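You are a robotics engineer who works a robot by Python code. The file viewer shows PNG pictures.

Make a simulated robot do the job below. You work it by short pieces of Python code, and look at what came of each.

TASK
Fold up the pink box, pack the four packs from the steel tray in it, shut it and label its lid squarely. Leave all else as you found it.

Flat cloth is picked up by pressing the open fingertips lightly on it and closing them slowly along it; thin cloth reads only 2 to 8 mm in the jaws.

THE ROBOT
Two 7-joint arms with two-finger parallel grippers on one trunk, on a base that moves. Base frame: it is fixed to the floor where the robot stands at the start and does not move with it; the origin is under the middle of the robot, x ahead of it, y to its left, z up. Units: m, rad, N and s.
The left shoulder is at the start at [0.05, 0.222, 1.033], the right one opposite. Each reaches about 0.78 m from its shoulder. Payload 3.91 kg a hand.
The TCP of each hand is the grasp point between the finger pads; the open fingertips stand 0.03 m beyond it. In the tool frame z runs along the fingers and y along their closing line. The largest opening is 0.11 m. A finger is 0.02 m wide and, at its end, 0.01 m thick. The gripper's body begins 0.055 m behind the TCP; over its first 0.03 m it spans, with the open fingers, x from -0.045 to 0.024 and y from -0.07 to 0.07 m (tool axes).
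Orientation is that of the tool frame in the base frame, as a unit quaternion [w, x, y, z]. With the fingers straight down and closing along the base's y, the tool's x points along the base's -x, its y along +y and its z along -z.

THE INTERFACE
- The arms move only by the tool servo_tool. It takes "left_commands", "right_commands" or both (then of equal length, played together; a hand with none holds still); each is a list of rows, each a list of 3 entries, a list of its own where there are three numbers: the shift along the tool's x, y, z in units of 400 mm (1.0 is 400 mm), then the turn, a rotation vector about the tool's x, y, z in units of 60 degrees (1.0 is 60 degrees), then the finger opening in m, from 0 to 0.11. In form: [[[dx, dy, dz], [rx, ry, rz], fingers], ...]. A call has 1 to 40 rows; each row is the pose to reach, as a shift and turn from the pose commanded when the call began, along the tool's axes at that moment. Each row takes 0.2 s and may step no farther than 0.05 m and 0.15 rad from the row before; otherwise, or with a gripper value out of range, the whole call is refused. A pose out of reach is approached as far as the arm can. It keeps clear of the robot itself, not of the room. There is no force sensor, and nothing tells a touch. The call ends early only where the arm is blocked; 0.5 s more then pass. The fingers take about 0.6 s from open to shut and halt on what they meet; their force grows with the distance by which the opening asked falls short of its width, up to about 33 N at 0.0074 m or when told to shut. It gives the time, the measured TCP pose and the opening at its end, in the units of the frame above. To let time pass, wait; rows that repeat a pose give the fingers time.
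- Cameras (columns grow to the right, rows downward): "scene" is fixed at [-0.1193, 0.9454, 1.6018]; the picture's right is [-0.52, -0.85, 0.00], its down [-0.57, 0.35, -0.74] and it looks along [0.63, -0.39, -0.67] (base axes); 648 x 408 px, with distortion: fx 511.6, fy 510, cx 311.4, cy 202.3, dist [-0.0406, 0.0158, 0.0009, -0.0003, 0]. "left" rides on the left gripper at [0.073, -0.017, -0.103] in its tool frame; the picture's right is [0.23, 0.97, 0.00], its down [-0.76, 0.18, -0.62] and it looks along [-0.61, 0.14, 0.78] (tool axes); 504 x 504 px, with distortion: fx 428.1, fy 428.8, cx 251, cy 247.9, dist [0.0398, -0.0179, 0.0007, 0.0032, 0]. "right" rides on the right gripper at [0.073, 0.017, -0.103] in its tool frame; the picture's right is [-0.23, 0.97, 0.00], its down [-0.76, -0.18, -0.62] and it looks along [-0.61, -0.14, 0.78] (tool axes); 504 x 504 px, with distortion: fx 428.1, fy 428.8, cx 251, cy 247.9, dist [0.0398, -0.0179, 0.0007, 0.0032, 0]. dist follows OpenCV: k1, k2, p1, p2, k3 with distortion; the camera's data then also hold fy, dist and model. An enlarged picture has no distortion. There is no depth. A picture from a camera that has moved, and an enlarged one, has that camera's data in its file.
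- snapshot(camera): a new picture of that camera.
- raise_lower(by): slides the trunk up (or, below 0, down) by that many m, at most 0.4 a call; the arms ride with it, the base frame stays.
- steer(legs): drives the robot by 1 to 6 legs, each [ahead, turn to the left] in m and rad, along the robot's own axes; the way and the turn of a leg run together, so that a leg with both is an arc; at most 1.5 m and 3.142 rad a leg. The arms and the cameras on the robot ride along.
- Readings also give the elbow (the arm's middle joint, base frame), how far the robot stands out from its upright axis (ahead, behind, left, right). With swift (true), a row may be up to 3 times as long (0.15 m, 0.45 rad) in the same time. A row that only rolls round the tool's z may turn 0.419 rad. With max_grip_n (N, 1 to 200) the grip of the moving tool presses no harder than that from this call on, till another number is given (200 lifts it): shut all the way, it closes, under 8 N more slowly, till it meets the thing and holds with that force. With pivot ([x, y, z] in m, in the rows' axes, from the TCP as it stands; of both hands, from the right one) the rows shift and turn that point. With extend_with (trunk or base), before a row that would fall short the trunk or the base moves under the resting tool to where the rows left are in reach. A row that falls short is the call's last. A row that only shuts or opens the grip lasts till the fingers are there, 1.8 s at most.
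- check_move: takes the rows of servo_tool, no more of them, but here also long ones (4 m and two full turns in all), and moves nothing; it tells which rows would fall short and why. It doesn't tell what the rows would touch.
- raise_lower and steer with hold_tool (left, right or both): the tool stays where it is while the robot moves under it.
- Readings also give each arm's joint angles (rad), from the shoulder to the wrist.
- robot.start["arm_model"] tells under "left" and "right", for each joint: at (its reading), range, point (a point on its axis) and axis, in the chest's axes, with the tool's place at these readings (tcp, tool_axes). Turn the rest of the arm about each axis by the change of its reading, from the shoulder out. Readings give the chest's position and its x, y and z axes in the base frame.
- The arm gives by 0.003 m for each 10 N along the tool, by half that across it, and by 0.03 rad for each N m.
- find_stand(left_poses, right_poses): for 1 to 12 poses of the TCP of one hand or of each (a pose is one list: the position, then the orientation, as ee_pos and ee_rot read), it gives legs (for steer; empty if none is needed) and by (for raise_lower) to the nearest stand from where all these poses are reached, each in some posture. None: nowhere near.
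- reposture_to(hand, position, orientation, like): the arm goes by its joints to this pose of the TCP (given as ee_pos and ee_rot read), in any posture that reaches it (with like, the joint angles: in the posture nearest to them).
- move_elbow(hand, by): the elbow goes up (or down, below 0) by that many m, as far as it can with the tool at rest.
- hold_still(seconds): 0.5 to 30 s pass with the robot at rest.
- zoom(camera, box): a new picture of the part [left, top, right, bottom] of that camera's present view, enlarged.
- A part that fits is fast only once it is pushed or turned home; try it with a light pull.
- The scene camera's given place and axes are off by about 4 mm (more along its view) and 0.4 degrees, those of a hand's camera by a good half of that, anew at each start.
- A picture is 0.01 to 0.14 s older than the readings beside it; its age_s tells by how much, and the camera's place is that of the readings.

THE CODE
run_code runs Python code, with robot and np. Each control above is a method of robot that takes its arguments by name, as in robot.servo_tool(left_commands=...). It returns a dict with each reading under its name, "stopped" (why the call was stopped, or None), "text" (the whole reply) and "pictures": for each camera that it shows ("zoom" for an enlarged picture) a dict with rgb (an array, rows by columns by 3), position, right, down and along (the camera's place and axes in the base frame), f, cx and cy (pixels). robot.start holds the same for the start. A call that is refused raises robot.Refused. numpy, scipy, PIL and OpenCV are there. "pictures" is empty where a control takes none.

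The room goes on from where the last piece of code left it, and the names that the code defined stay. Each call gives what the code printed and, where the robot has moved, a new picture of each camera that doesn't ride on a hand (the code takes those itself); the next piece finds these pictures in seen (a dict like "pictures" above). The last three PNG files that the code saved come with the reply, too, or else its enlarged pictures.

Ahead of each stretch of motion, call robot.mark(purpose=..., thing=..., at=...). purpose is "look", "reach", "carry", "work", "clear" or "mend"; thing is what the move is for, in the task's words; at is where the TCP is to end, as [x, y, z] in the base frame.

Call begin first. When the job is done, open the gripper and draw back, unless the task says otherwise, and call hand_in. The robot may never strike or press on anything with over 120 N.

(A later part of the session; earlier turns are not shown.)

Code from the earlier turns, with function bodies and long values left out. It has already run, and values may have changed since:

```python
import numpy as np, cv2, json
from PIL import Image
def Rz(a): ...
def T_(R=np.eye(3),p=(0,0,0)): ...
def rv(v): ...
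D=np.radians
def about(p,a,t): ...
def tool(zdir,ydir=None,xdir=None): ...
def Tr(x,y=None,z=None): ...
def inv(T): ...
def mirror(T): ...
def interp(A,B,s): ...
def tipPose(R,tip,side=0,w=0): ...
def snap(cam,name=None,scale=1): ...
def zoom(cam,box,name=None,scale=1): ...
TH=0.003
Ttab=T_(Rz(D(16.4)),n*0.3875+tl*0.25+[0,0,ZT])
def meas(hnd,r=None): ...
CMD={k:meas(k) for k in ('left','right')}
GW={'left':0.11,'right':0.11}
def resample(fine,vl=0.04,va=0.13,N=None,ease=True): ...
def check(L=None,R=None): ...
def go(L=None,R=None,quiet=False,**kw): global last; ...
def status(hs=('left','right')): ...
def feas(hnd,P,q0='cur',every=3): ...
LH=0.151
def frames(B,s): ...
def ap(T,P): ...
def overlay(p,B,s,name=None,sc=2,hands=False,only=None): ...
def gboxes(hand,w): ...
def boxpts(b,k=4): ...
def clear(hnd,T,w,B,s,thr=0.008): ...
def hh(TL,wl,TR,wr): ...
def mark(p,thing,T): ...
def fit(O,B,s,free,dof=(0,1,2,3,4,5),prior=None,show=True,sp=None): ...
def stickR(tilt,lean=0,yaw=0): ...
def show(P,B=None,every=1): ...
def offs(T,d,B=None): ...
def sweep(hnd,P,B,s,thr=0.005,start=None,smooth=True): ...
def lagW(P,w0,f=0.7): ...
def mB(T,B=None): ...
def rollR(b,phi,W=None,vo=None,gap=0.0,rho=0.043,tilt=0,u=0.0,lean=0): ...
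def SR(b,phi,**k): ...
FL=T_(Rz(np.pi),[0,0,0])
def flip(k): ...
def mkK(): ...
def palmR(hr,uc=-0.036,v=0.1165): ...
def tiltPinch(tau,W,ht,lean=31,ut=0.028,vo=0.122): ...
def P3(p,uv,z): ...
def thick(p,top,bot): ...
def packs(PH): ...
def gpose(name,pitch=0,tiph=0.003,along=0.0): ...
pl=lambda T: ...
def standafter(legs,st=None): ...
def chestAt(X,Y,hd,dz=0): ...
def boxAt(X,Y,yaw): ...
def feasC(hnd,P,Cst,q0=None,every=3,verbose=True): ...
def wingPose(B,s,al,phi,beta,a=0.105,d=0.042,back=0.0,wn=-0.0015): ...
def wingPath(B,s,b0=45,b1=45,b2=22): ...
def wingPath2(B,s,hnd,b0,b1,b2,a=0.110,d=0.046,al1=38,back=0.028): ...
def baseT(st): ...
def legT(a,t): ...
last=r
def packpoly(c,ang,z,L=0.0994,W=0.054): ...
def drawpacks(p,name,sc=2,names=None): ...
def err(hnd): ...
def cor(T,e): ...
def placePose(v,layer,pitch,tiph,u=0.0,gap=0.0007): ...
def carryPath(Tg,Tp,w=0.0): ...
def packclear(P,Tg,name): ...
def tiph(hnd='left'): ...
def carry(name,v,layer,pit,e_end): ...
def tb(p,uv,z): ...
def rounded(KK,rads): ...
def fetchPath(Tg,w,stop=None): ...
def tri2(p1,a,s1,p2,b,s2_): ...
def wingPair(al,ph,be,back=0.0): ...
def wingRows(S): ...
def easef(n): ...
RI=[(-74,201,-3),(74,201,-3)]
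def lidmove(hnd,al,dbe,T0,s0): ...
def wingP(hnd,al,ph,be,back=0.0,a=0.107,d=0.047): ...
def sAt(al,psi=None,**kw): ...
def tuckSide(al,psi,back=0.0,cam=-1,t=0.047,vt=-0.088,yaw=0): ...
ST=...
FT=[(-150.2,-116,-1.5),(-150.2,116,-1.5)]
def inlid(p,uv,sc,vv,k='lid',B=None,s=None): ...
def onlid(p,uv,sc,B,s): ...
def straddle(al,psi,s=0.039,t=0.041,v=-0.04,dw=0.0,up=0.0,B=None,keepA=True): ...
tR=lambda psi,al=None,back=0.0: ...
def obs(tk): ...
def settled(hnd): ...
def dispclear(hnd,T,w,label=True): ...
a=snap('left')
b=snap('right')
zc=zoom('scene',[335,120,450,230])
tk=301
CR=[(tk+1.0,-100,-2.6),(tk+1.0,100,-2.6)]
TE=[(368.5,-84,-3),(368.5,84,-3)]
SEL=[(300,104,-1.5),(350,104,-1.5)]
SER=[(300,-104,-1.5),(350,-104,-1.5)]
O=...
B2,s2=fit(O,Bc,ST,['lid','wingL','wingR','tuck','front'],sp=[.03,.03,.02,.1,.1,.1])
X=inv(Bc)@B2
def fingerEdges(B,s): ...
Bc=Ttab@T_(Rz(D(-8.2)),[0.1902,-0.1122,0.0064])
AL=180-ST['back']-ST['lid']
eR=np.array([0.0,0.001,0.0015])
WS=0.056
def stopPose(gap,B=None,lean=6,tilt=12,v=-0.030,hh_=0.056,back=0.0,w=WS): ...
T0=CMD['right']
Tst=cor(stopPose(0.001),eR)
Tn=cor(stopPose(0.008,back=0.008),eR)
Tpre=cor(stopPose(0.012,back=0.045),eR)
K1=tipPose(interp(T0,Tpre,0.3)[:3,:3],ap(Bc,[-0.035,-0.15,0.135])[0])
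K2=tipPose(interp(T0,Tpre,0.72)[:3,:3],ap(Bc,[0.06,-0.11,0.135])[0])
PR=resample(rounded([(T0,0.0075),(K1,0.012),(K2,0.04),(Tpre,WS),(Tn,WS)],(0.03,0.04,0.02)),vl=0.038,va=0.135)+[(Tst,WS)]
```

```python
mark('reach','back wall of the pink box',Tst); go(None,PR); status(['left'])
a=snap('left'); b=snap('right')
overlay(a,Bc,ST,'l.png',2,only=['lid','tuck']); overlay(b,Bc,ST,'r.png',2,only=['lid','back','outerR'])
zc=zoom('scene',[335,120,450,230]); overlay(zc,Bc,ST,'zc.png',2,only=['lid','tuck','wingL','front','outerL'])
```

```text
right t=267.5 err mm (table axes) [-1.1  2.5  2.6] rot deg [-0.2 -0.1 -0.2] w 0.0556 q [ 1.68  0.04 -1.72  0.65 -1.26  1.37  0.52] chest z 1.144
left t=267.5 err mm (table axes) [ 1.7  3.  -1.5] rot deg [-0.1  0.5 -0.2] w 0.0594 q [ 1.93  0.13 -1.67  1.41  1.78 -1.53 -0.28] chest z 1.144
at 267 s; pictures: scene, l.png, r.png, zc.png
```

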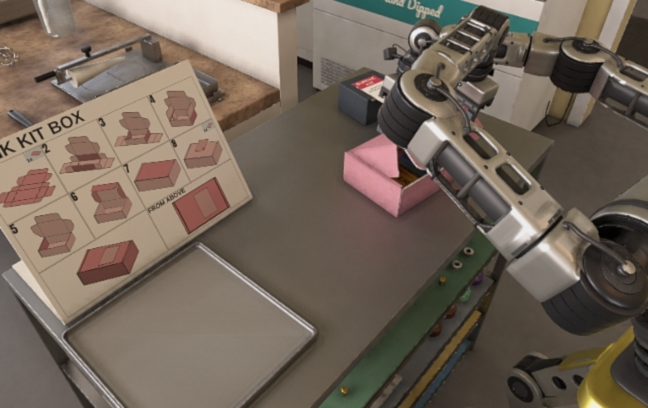

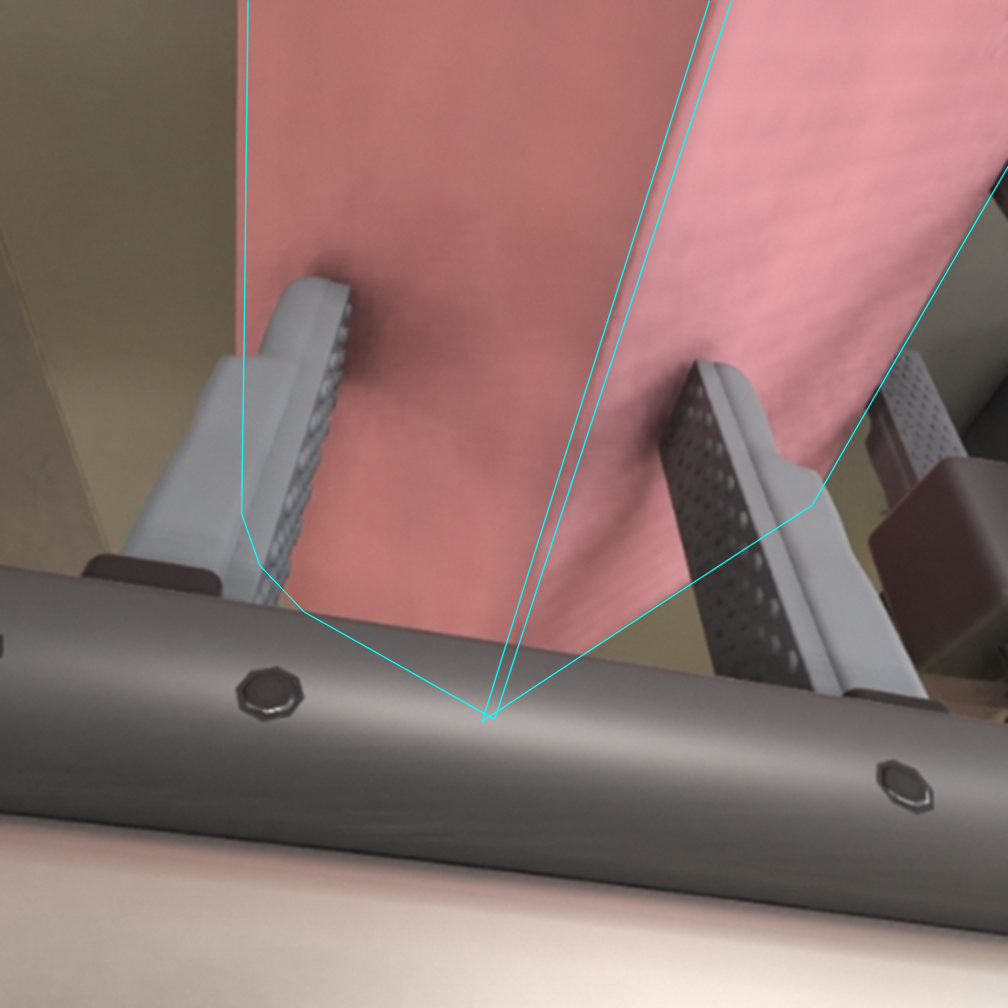

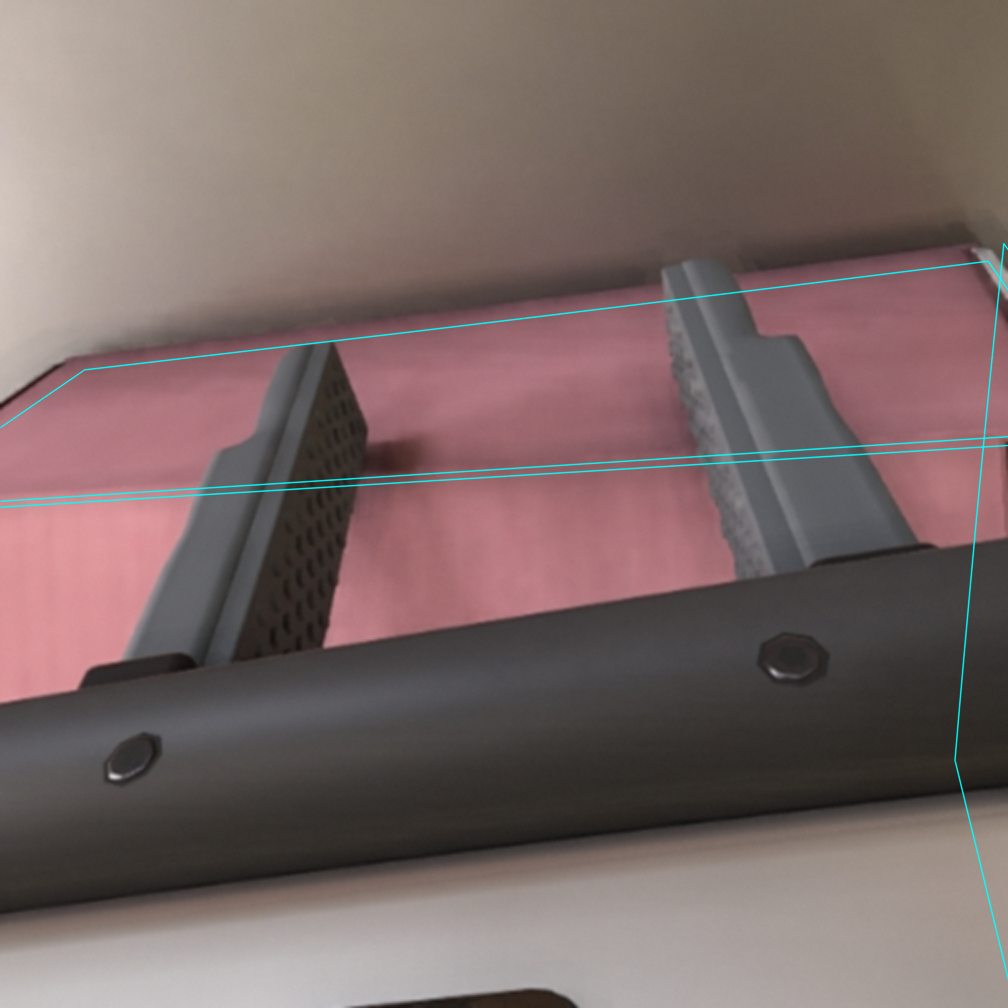

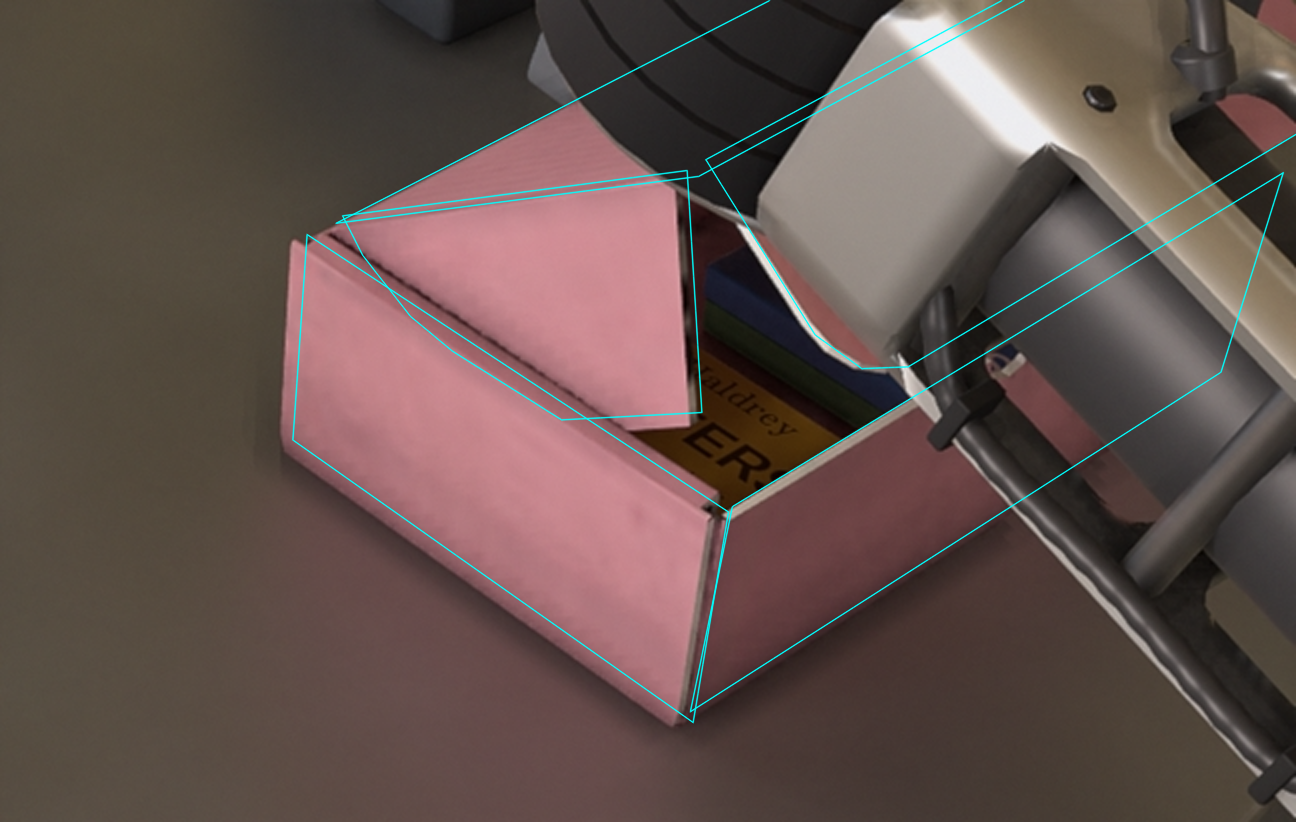

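```python
T,w=straddle(AL,70,0.0265,0.0435,v=-0.026,up=-0.001)
DL=CMD['left'][:3,3]-T[:3,3]; print('cmd offset',(Bc[:3,:3].T@DL*1000).round(1))
PSI1=108; SH_=-0.015; PL=[];PR=[]
for f in easef(6):
    Bf=Bc@Tr([SH_*f,0,0]); al=AL+(29.5-AL)*f*f
    T,w=straddle(al,70+(PSI1-70)*f,0.0265+0.0045*f,0.0435-0.0025*f,v=-0.026,up=-0.001,B=Bf)
    PL.append((Tr(DL)@T,w-0.0005)); PR.append((offs(CMD['right'],[SH_*f-0.0005*f,0,0]),WS))
PL=lagW(PL,GW['left'],0.5)+[PL[-1]]; show(PL); r=check(PL,PR)
if 'every row' in r['text']:
    mark('work','tuck flap of the lid',PL[-1][0]); go(PL,PR); Bc=Bf; ST=sAt(29.5,PSI1)
    a=snap('left'); overlay(a,Bc,ST,'l.png',2,only=['lid','tuck','front'])
    zc=zoom('scene',[335,120,490,230]); overlay(zc,Bc,ST,'zo.png',2,only=['lid','tuck','wingL','front','outerL'])
    Image.fromarray(cv2.resize(zc['rgb'],None,fx=2,fy=2,interpolation=cv2.INTER_CUBIC)).save('zc.png')
```

```text
cmd offset [-0.4 -1.7  0.3]
0 [-54. -28. 136.] z [ 0.22  0.   -0.97] x [-0.  1.  0.] w 0.059
1 [-55. -28. 133.] z [ 0.3  -0.   -0.95] x [-0.  1.  0.] w 0.057
2 [-56. -28. 130.] z [ 0.38 -0.   -0.93] x [-0.  1.  0.] w 0.054
3 [-57. -28. 126.] z [ 0.45 -0.   -0.89] x [-0.  1.  0.] w 0.052
4 [-59. -28. 122.] z [ 0.53 -0.   -0.85] x [-0.  1.  0.] w 0.048
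5 [-59. -28. 120.] z [ 0.57 -0.   -0.82] x [-0.  1.  0.] w 0.046
6 [-59. -28. 120.] z [ 0.57 -0.   -0.82] x [-0.  1.  0.] w 0.045
every row is in reach
left t=269.5 err mm (table axes) [-2.1  1.6  1.6] rot deg [ 0.1  0.6 -0.6] w 0.0459 q [ 2.03  0.14 -1.81  1.81  1.38 -1.38  0.17] chest z 1.1441
right t=269.5 err mm (table axes) [ 2.5 -0.9  5.3] rot deg [-0.2 -0.7 -0.4] w 0.0557 q [ 1.7   0.12 -1.73  0.81 -1.28  1.34  0.6 ] chest z 1.1441
at 270 s; pictures: scene, l.png, zo.png, zc.png
```

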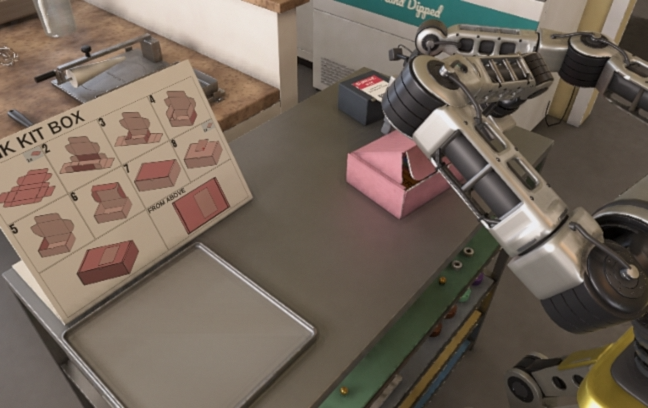

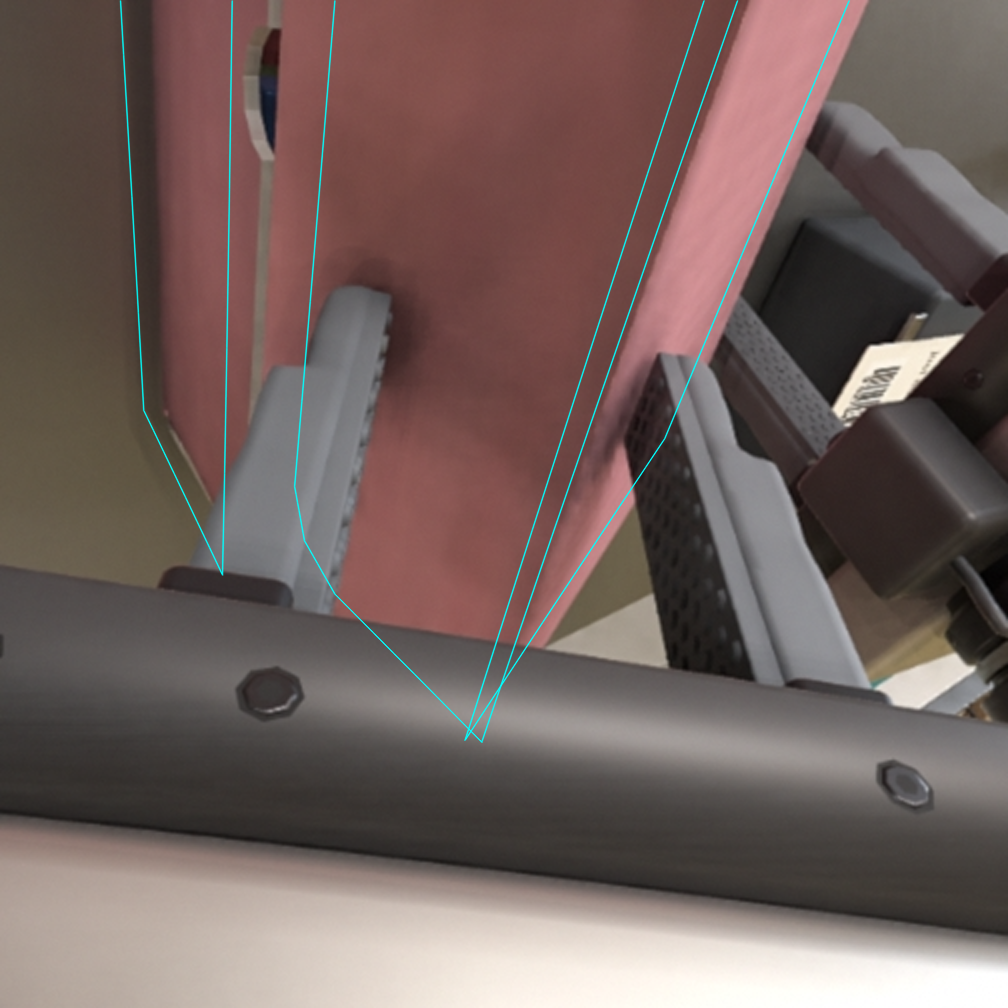

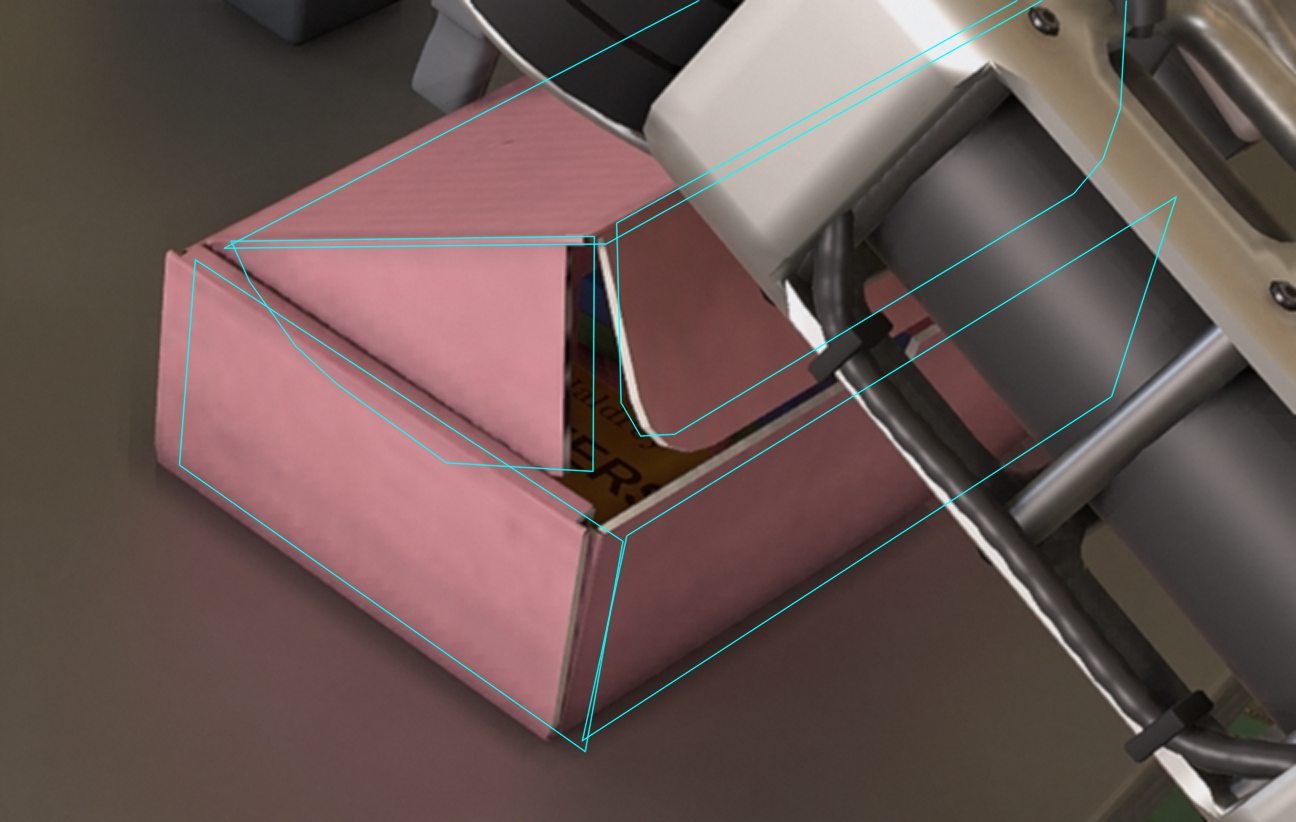

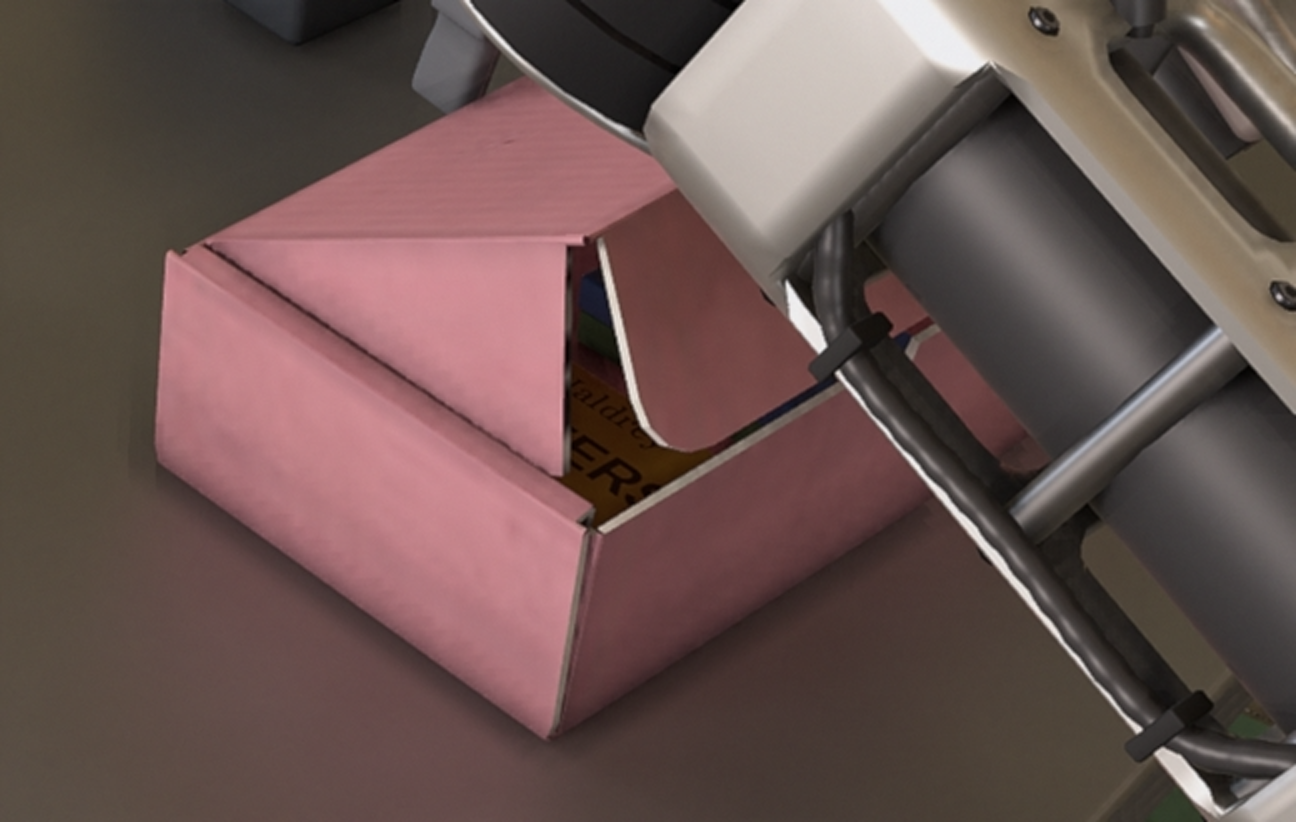

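```python
FTo=[(-150.2,-116,-3),(-150.2,116,-3)]
O=[(zc,2,'outerL',(78.5,193,-3),(168,251)),(zc,2,'outerL',(-78.5,193,-1.5),(589,530)),(zc,2,'outerL',(-78.5,120,-3),(549,740)),(zc,2,'outerL',(78.5,120,-3),(156,458)),
   (zc,2,'front',FT,(612,524)),(zc,2,'front',FT,(830,387)),(zc,2,'wingL',(272,172,-3),(562,474)),(zc,2,'wingL',(294,109,-3),(566,246)),(zc,2,'tuck',SEL,(603,255)),(zc,2,'tuck',SEL,(634,398)),
   (zc,2,'tuck',TE,(730,432)),(zc,2,'tuck',TE,(810,383)),
   (a,2,'tuck',TE,(281,0)),(a,2,'tuck',TE,(265,380)),(a,2,'front',FTo,(268,0)),(a,2,'front',FTo,(248,400)),(a,2,'lid',CR,(748,0)),(a,2,'lid',CR,(520,640)),(a,2,'front',(-76.7,-116,-3),(165,410))]
B2,s2=fit(O,Bc,ST,['lid','wingL','tuck','front'],sp=[.03,.03,.002,.02,.02,.1]); X=inv(Bc)@B2; print(X[:3,3]*1000, 180-s2['back']-s2['lid'])
fingerEdges(B2,s2)
def entry(B,s):
    F=frames(np.eye(4),s); H=ap(F['back'],[LH,0,-0.0015])[0]; tp=ap(F['tuck'],[0.3685,0,-TH])[0]; wl=ap(F['front'],[-0.1502,0,0])[0]
    print('tip u,h',(tp[[0,2]]*1000).round(1),'wall inner top',(wl[[0,2]]*1000).round(1),'radius margin %.1f'%((np.linalg.norm(wl-H)-np.linalg.norm(tp-H))*1000))
entry(B2,s2)
```

```text
outerL [ 78.5 193.   -3. ] 0.3
  outerL [-78.5 193.   -1.5] 1.1
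  outerL [-78.5 120.   -3. ] 1.4
  outerL [ 78.5 120.   -3. ] 1.2
  front [-150.2 -116.    -1.5 -150.2  116.    -1.5] 0.3
  front [-150.2 -116.    -1.5 -150.2  116.    -1.5] 0.0
  wingL [272. 172.  -3.] 0.9
  wingL [294. 109.  -3.] 0.8
  tuck [300.  104.   -1.5 350.  104.   -1.5] 0.2
  tuck [300.  104.   -1.5 350.  104.   -1.5] 0.4
  tuck [368.5 -84.   -3.  368.5  84.   -3. ] 0.1
  tuck [368.5 -84.   -3.  368.5  84.   -3. ] 0.0
  tuck [368.5 -84.   -3.  368.5  84.   -3. ] 0.0
  tuck [368.5 -84.   -3.  368.5  84.   -3. ] 0.2
  front [-150.2 -116.    -3.  -150.2  116.    -3. ] 0.7
  front [-150.2 -116.    -3.  -150.2  116.    -3. ] 0.4
  lid [ 302.  -100.    -2.6  302.   100.    -2.6] 1.0
  lid [ 302.  -100.    -2.6  302.   100.    -2.6] 0.1
  front [ -76.7 -116.    -3. ] 0.2
box in table frame mm [ 184.3 -112.9    5.5] rot deg [-0.5 -0.2 -8.2] {'lid': np.float64(62.6), 'wingL': np.float64(89.0), 'tuck': np.float64(94.0), 'front': np.float64(87.6)}
[ 9.2812 -1.5274 -0.8698] 28.37015486031514
lid [[-19.4, -36.4, 0.8], [-19.5, -16.4, 0.5]]
tuck [[39.7, -35.7, -3.3], [39.4, -15.7, -3.1]]
tip u,h [-83.2  83.2] wall inner top [-78.3  72. ] radius margin -5.2
at 270 s; pictures: none, as the robot has not moved
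```

```python
Bc=Ttab@T_(Rz(D(-8.2)),[0.1830,-0.1127,0.0058]); ST.update({k:s2[k] for k in ('lid','wingL','tuck','front')}); AL=180-ST['back']-ST['lid']
dv=np.array([np.cos(D(AL-4)),0,-np.sin(D(AL-4))])*0.012
P=[(offs(CMD['left'],dv*f),GW['left']) for f in (0.35,0.8,1.0)]
go(P); status(['right'])
a=snap('left','l.png',2); zc=zoom('scene',[335,120,490,230],'zc.png',2)
```

```text
left t=270.4 err mm (table axes) [-1.6  3.3  0.1] rot deg [ 0.1  0.7 -0.8] w 0.046 q [ 2.01  0.14 -1.82  1.78  1.36 -1.37  0.14] chest z 1.1441
right t=270.4 err mm (table axes) [ 2.5 -0.9  5.3] rot deg [-0.2 -0.7 -0.4] w 0.0557 q [ 1.7   0.12 -1.73  0.81 -1.28  1.34  0.6 ] chest z 1.1441
at 270 s; pictures: scene, l.png, zc.png
```

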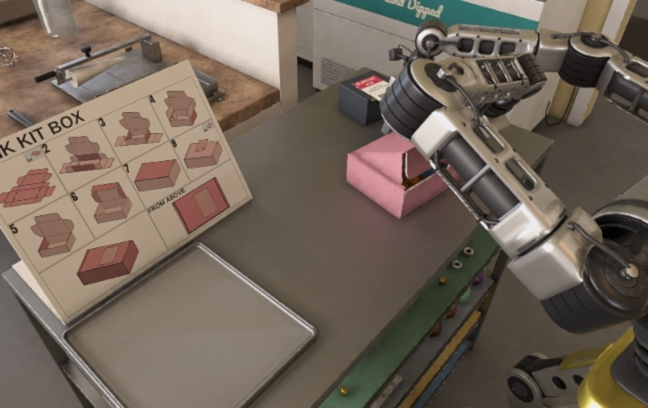

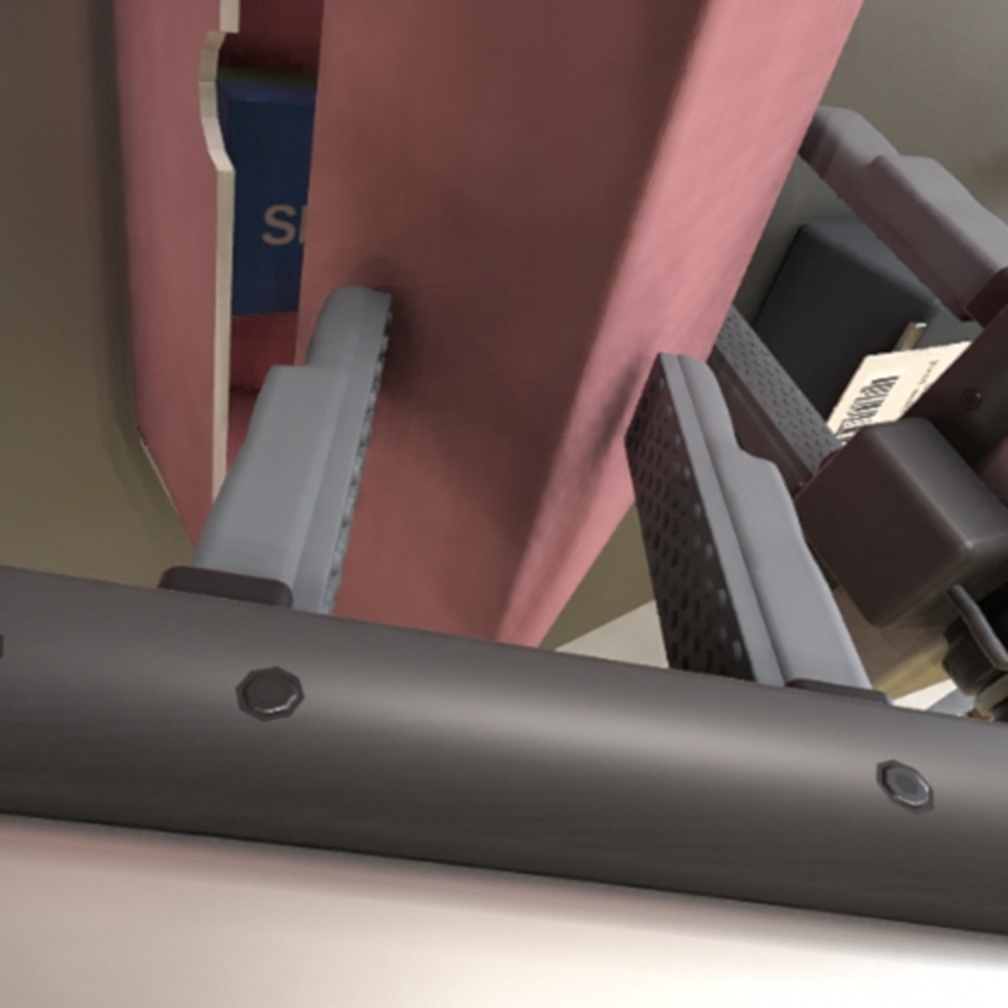

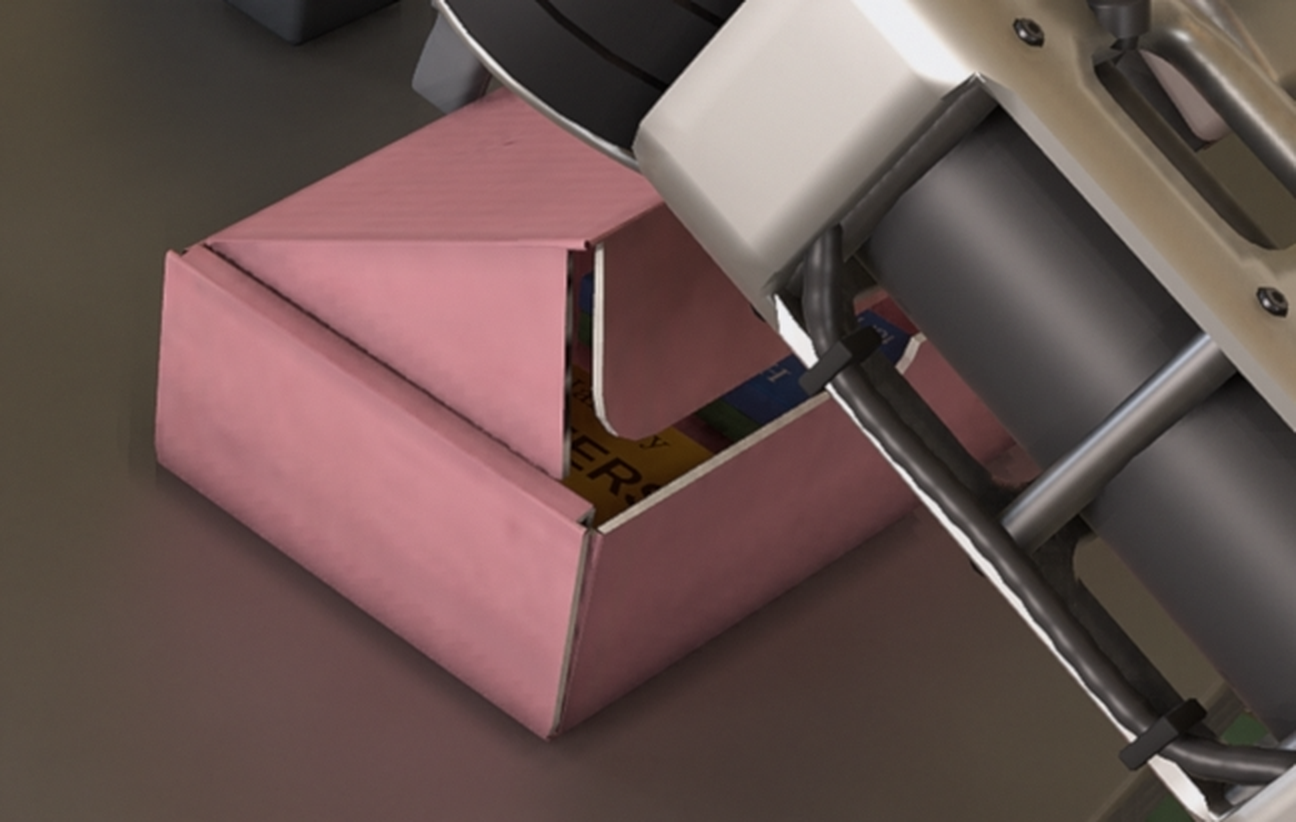

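```python
O=O[:6]+[(zc,2,'wingL',(272,172,-3),(562,478)),(zc,2,'wingL',(294,109,-3),(566,250)),(zc,2,'tuck',SEL,(598,260)),(zc,2,'tuck',SEL,(598,395)),(zc,2,'tuck',TE,(690,414)),(zc,2,'tuck',TE,(790,355)),
   (a,2,'tuck',TE,(325,0)),(a,2,'tuck',TE,(295,360)),(a,2,'front',FTo,(221,0)),(a,2,'front',FTo,(214,450)),(a,2,'lid',CR,(712,0)),(a,2,'lid',CR,(497,637)),(a,2,'front',(-76.7,-116,-3),(137,428))]
B2,s2=fit(O,Bc,ST,['lid','wingL','tuck','front'],sp=[.03,.03,.002,.02,.02,.1],show=False); print(180-s2['back']-s2['lid']); fingerEdges(B2,s2); entry(B2,s2)
Bc=Ttab@T_(Rz(D(-8.2)),[*(inv(Ttab)@B2)[:2,3],0.0058]); ST.update({k:s2[k] for k in ('lid','wingL','tuck','front')}); AL=180-ST['back']-ST['lid']
fingerEdges(Bc,ST)
HP=ap(frames(Bc,ST)['back'],[LH,0,-0.0015])[0]
def lower(T,al): return about(HP,Bc[:3,1],D(al-AL))@T
M0=meas('left'); w0=last['left_grip_width']; eL=err('left')
def tuckAt(al):
    for psi in np.arange(80,120,0.25):
        tp=ap(frames(np.eye(4),sAt(al,psi))['tuck'],[0.3685,0,-TH])[0]
        if tp[0]>-0.0752-0.0032*tp[2]/0.072: return psi
AE=19.5; P=[]; SS=[]
for al in (26,22.5,AE): P.append((lower(CMD['left'],al),GW['left'])); SS.append(sAt(al))
TA=lower(CMD['left'],AE); Aedge=ap(TA,[0,GW['left']/2,0.03])[0]
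def pressAt(al,w,dlean):
    A=ap(about(HP,Bc[:3,1],D(al-AE)),Aedge)[0]; R=rv(Bc[:3,1]*D(dlean))@TA[:3,:3]
    return T_(R,A-R@np.array([0,w/2,0.03]))
for al,w,dl in ((18.5,0.056,2),(17,0.066,5),(13,0.070,7),(8,0.070,8),(3,0.070,8),(0,0.070,8),(-1.2,0.070,8)):
    P.append((pressAt(al,w,dl),w)); SS.append(sAt(al,tuckAt(al)))
for (T,w),s in zip(P,SS): print('al %.1f psi %.0f lean %.0f'%(180-s['back']-s['lid'],s['tuck'],np.degrees(np.arcsin((inv(Bc)@T)[0,2]))),clear('left',Tr(eL)@T,w,Bc,s,0.012),'tip h %.0f'%(ap(frames(np.eye(4),s)['tuck'],[0.3685,0,-TH])[0][2]*1000))
check(P)
```

```text
box in table frame mm [ 184.8 -113.7    4.2] rot deg [-0.3 -0.2 -8.3] {'lid': np.float64(63.2), 'wingL': np.float64(89.4), 'tuck': np.float64(109.2), 'front': np.float64(87.7)}
27.807859564906337
lid [[-31.1, -33.7, -0.8], [-31.2, -13.7, -1.0]]
tuck [[39.1, -33.1, -2.3], [39.0, -13.1, -2.1]]
tip u,h [-66.3  76.3] wall inner top [-78.1  72. ] radius margin 11.8
lid [[-31.4, -33.0, 0.7], [-31.6, -13.0, 0.6]]
tuck [[40.8, -32.4, -2.4], [40.7, -12.4, -2.2]]
al 26.0 psi 109 lean 37 ['tip+1/lid -0', 'fing+1/lid 11', 'tip-1/tuck 2'] tip h 72
al 22.5 psi 109 lean 40 ['tip-1/front 12', 'tip+1/lid -0', 'fing+1/lid 11', 'tip-1/tuck 2'] tip h 63
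al 19.5 psi 109 lean 43 ['tip-1/front 5', 'tip+1/lid -0', 'fing+1/lid 11', 'tip-1/tuck 2'] tip h 55
al 18.5 psi 98 lean 41 ['tip-1/front -1', 'tip+1/lid 0', 'tip-1/tuck 3'] tip h 54
al 17.0 psi 98 lean 38 ['tip-1/front 6', 'tip+1/lid 0'] tip h 50
al 13.0 psi 97 lean 36 ['tip+1/lid 0'] tip h 40
al 8.0 psi 94 lean 35 ['tip+1/lid 0'] tip h 26
al 3.0 psi 91 lean 35 ['tip+1/lid 0'] tip h 13
al 0.0 psi 88 lean 35 ['tip+1/lid 1'] tip h 5
al -1.2 psi 87 lean 35 ['tip+1/lid 1'] tip h 2
every row is in reach
at 270 s; pictures: scene
```

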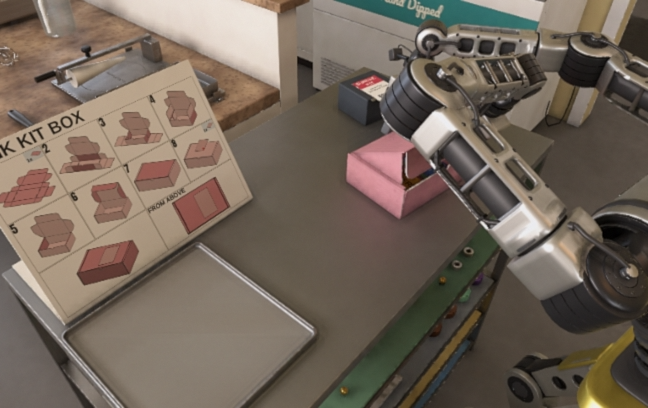

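```python
W_=GW['left']; Aedge=ap(CMD['left'],[0,W_/2,0.03])[0]
def pressAt(al,lean):
    A=ap(about(HP,Bc[:3,1],D(al-AL)),Aedge)[0]; l0=np.degrees(np.arcsin((inv(Bc)@CMD['left'])[0,2]))
    R=rv(Bc[:3,1]*D(l0-lean))@CMD['left'][:3,:3]
    return T_(R,A-R@np.array([0,W_/2,0.03]))
SEQ=[(26,36.8),(22.5,39.5),(19.8,36.5),(17,29.5),(14,22.5),(10.5,16),(6.5,12),(3,11),(0.3,11),(-1.2,11)]
P=[(pressAt(al,le),W_) for al,le in SEQ]
for (T,w),(al,le) in zip(P,SEQ):
    M=Tr(eL)@T; best=None
    for psi in np.arange(80,115,0.5):
        s=sAt(al,psi); Bq=ap(inv(frames(Bc,s)['tuck'])@M,[0,-w0/2,0.03])[0]
        if Bq[2]<-TH-0.0023 : best=psi; break
    s=sAt(al,max(best or 115,tuckAt(al) if al<25 else 0))
    print('al %.1f psi by finger %s wall %.0f lean %.0f'%(al,best,tuckAt(al),np.degrees(np.arcsin((inv(Bc)@T)[0,2]))),clear('left',M,w0,Bc,s,0.016),'tip h %.0f'%(ap(frames(np.eye(4),s)['tuck'],[0.3685,0,-TH])[0][2]*1000),'hands %.3f'%hh(T,w,meas('right'),WS))
check(P)
```

```text
al 26.0 psi by finger 110.0 wall 99 lean 37 ['tip+1/lid 0', 'fing+1/lid 11', 'tip+1/tuck 13', 'fing+1/tuck 13', 'tip-1/tuck 3'] tip h 72 hands 0.051
al 22.5 psi by finger 109.5 wall 99 lean 40 ['tip-1/front 12', 'tip+1/lid 0', 'fing+1/lid 12', 'tip+1/tuck 14', 'fing+1/tuck 13', 'tip-1/tuck 3'] tip h 63 hands 0.056
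al 19.8 psi by finger 105.0 wall 99 lean 36 ['tip-1/front 8', 'tip+1/lid 1', 'fing+1/lid 14', 'tip+1/tuck 16', 'fing+1/tuck 16', 'tip-1/tuck 3'] tip h 56 hands 0.059
al 17.0 psi by finger 96.5 wall 98 lean 29 ['tip-1/front 9', 'tip+1/lid 1', 'tip-1/tuck 4'] tip h 50 hands 0.063
al 14.0 psi by finger 86.5 wall 97 lean 22 ['tip-1/front 11', 'tip+1/lid 1', 'tip-1/tuck 7'] tip h 42 hands 0.055
al 10.5 psi by finger 80.0 wall 96 lean 16 ['tip-1/front 10', 'tip+1/lid 1', 'tip-1/tuck 10'] tip h 33 hands 0.047
al 6.5 psi by finger 80.0 wall 94 lean 12 ['tip-1/front 7', 'tip+1/lid 1', 'tip-1/tuck 12'] tip h 22 hands 0.043
al 3.0 psi by finger 80.0 wall 91 lean 11 ['tip-1/front 4', 'tip+1/lid 1', 'tip-1/lid 15', 'tip-1/tuck 12'] tip h 13 hands 0.043
al 0.3 psi by finger 80.0 wall 89 lean 11 ['tip-1/front 5', 'tip+1/lid 1', 'tip-1/lid 15', 'tip-1/tuck 12'] tip h 6 hands 0.044
al -1.2 psi by finger 80.0 wall 87 lean 11 ['tip-1/front 5', 'tip+1/lid 1', 'tip-1/lid 15', 'tip-1/tuck 12'] tip h 2 hands 0.044
every row is in reach
at 270 s; pictures: scene
```

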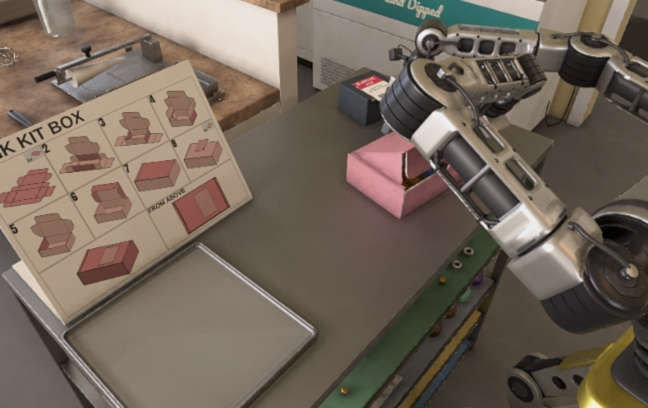

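```python
def pressAt(al,lean,w):
    A=ap(about(HP,Bc[:3,1],D(al-AL)),Aedge)[0]; l0=np.degrees(np.arcsin((inv(Bc)@CMD['left'])[0,2]))
    R=rv(Bc[:3,1]*D(l0-lean))@CMD['left'][:3,:3]
    return T_(R,A-R@np.array([0,w/2,0.03]))
WW=[W_,W_,W_,W_,0.050,0.055,0.060,0.060,0.060,0.060]
P=lagW([(pressAt(al,le,w),w) for (al,le),w in zip(SEQ,WW)],W_,1.0)
print([round(w,4) for T,w in P])
mark('work','lid of the pink box',P[-1][0]); go(P); status(['right']); ST=sAt(-1,88)
a=snap('left'); overlay(a,Bc,ST,'l.png',2,only=['lid','front']); b=snap('right','r.png',1.5); zc=zoom('scene',[335,120,490,230],'zc.png',2)
```

```text
[np.float64(0.045), np.float64(0.045), np.float64(0.045), np.float64(0.045), np.float64(0.045), 0.05, 0.055, 0.06, 0.06, 0.06]
left t=272.8 err mm (table axes) [-0.8  2.  -0.5] rot deg [-0.1 -0.3 -0.5] w 0.0596 q [ 1.86  0.14 -1.77  1.58  1.66 -1.4  -0.11] chest z 1.1414
right t=272.8 err mm (table axes) [ 0.6 -0.6  0.5] rot deg [ 0.  -0.1 -0.2] w 0.0557 q [ 1.7   0.12 -1.73  0.81 -1.27  1.35  0.6 ] chest z 1.1414
at 273 s; pictures: scene, l.png, r.png, zc.png
```

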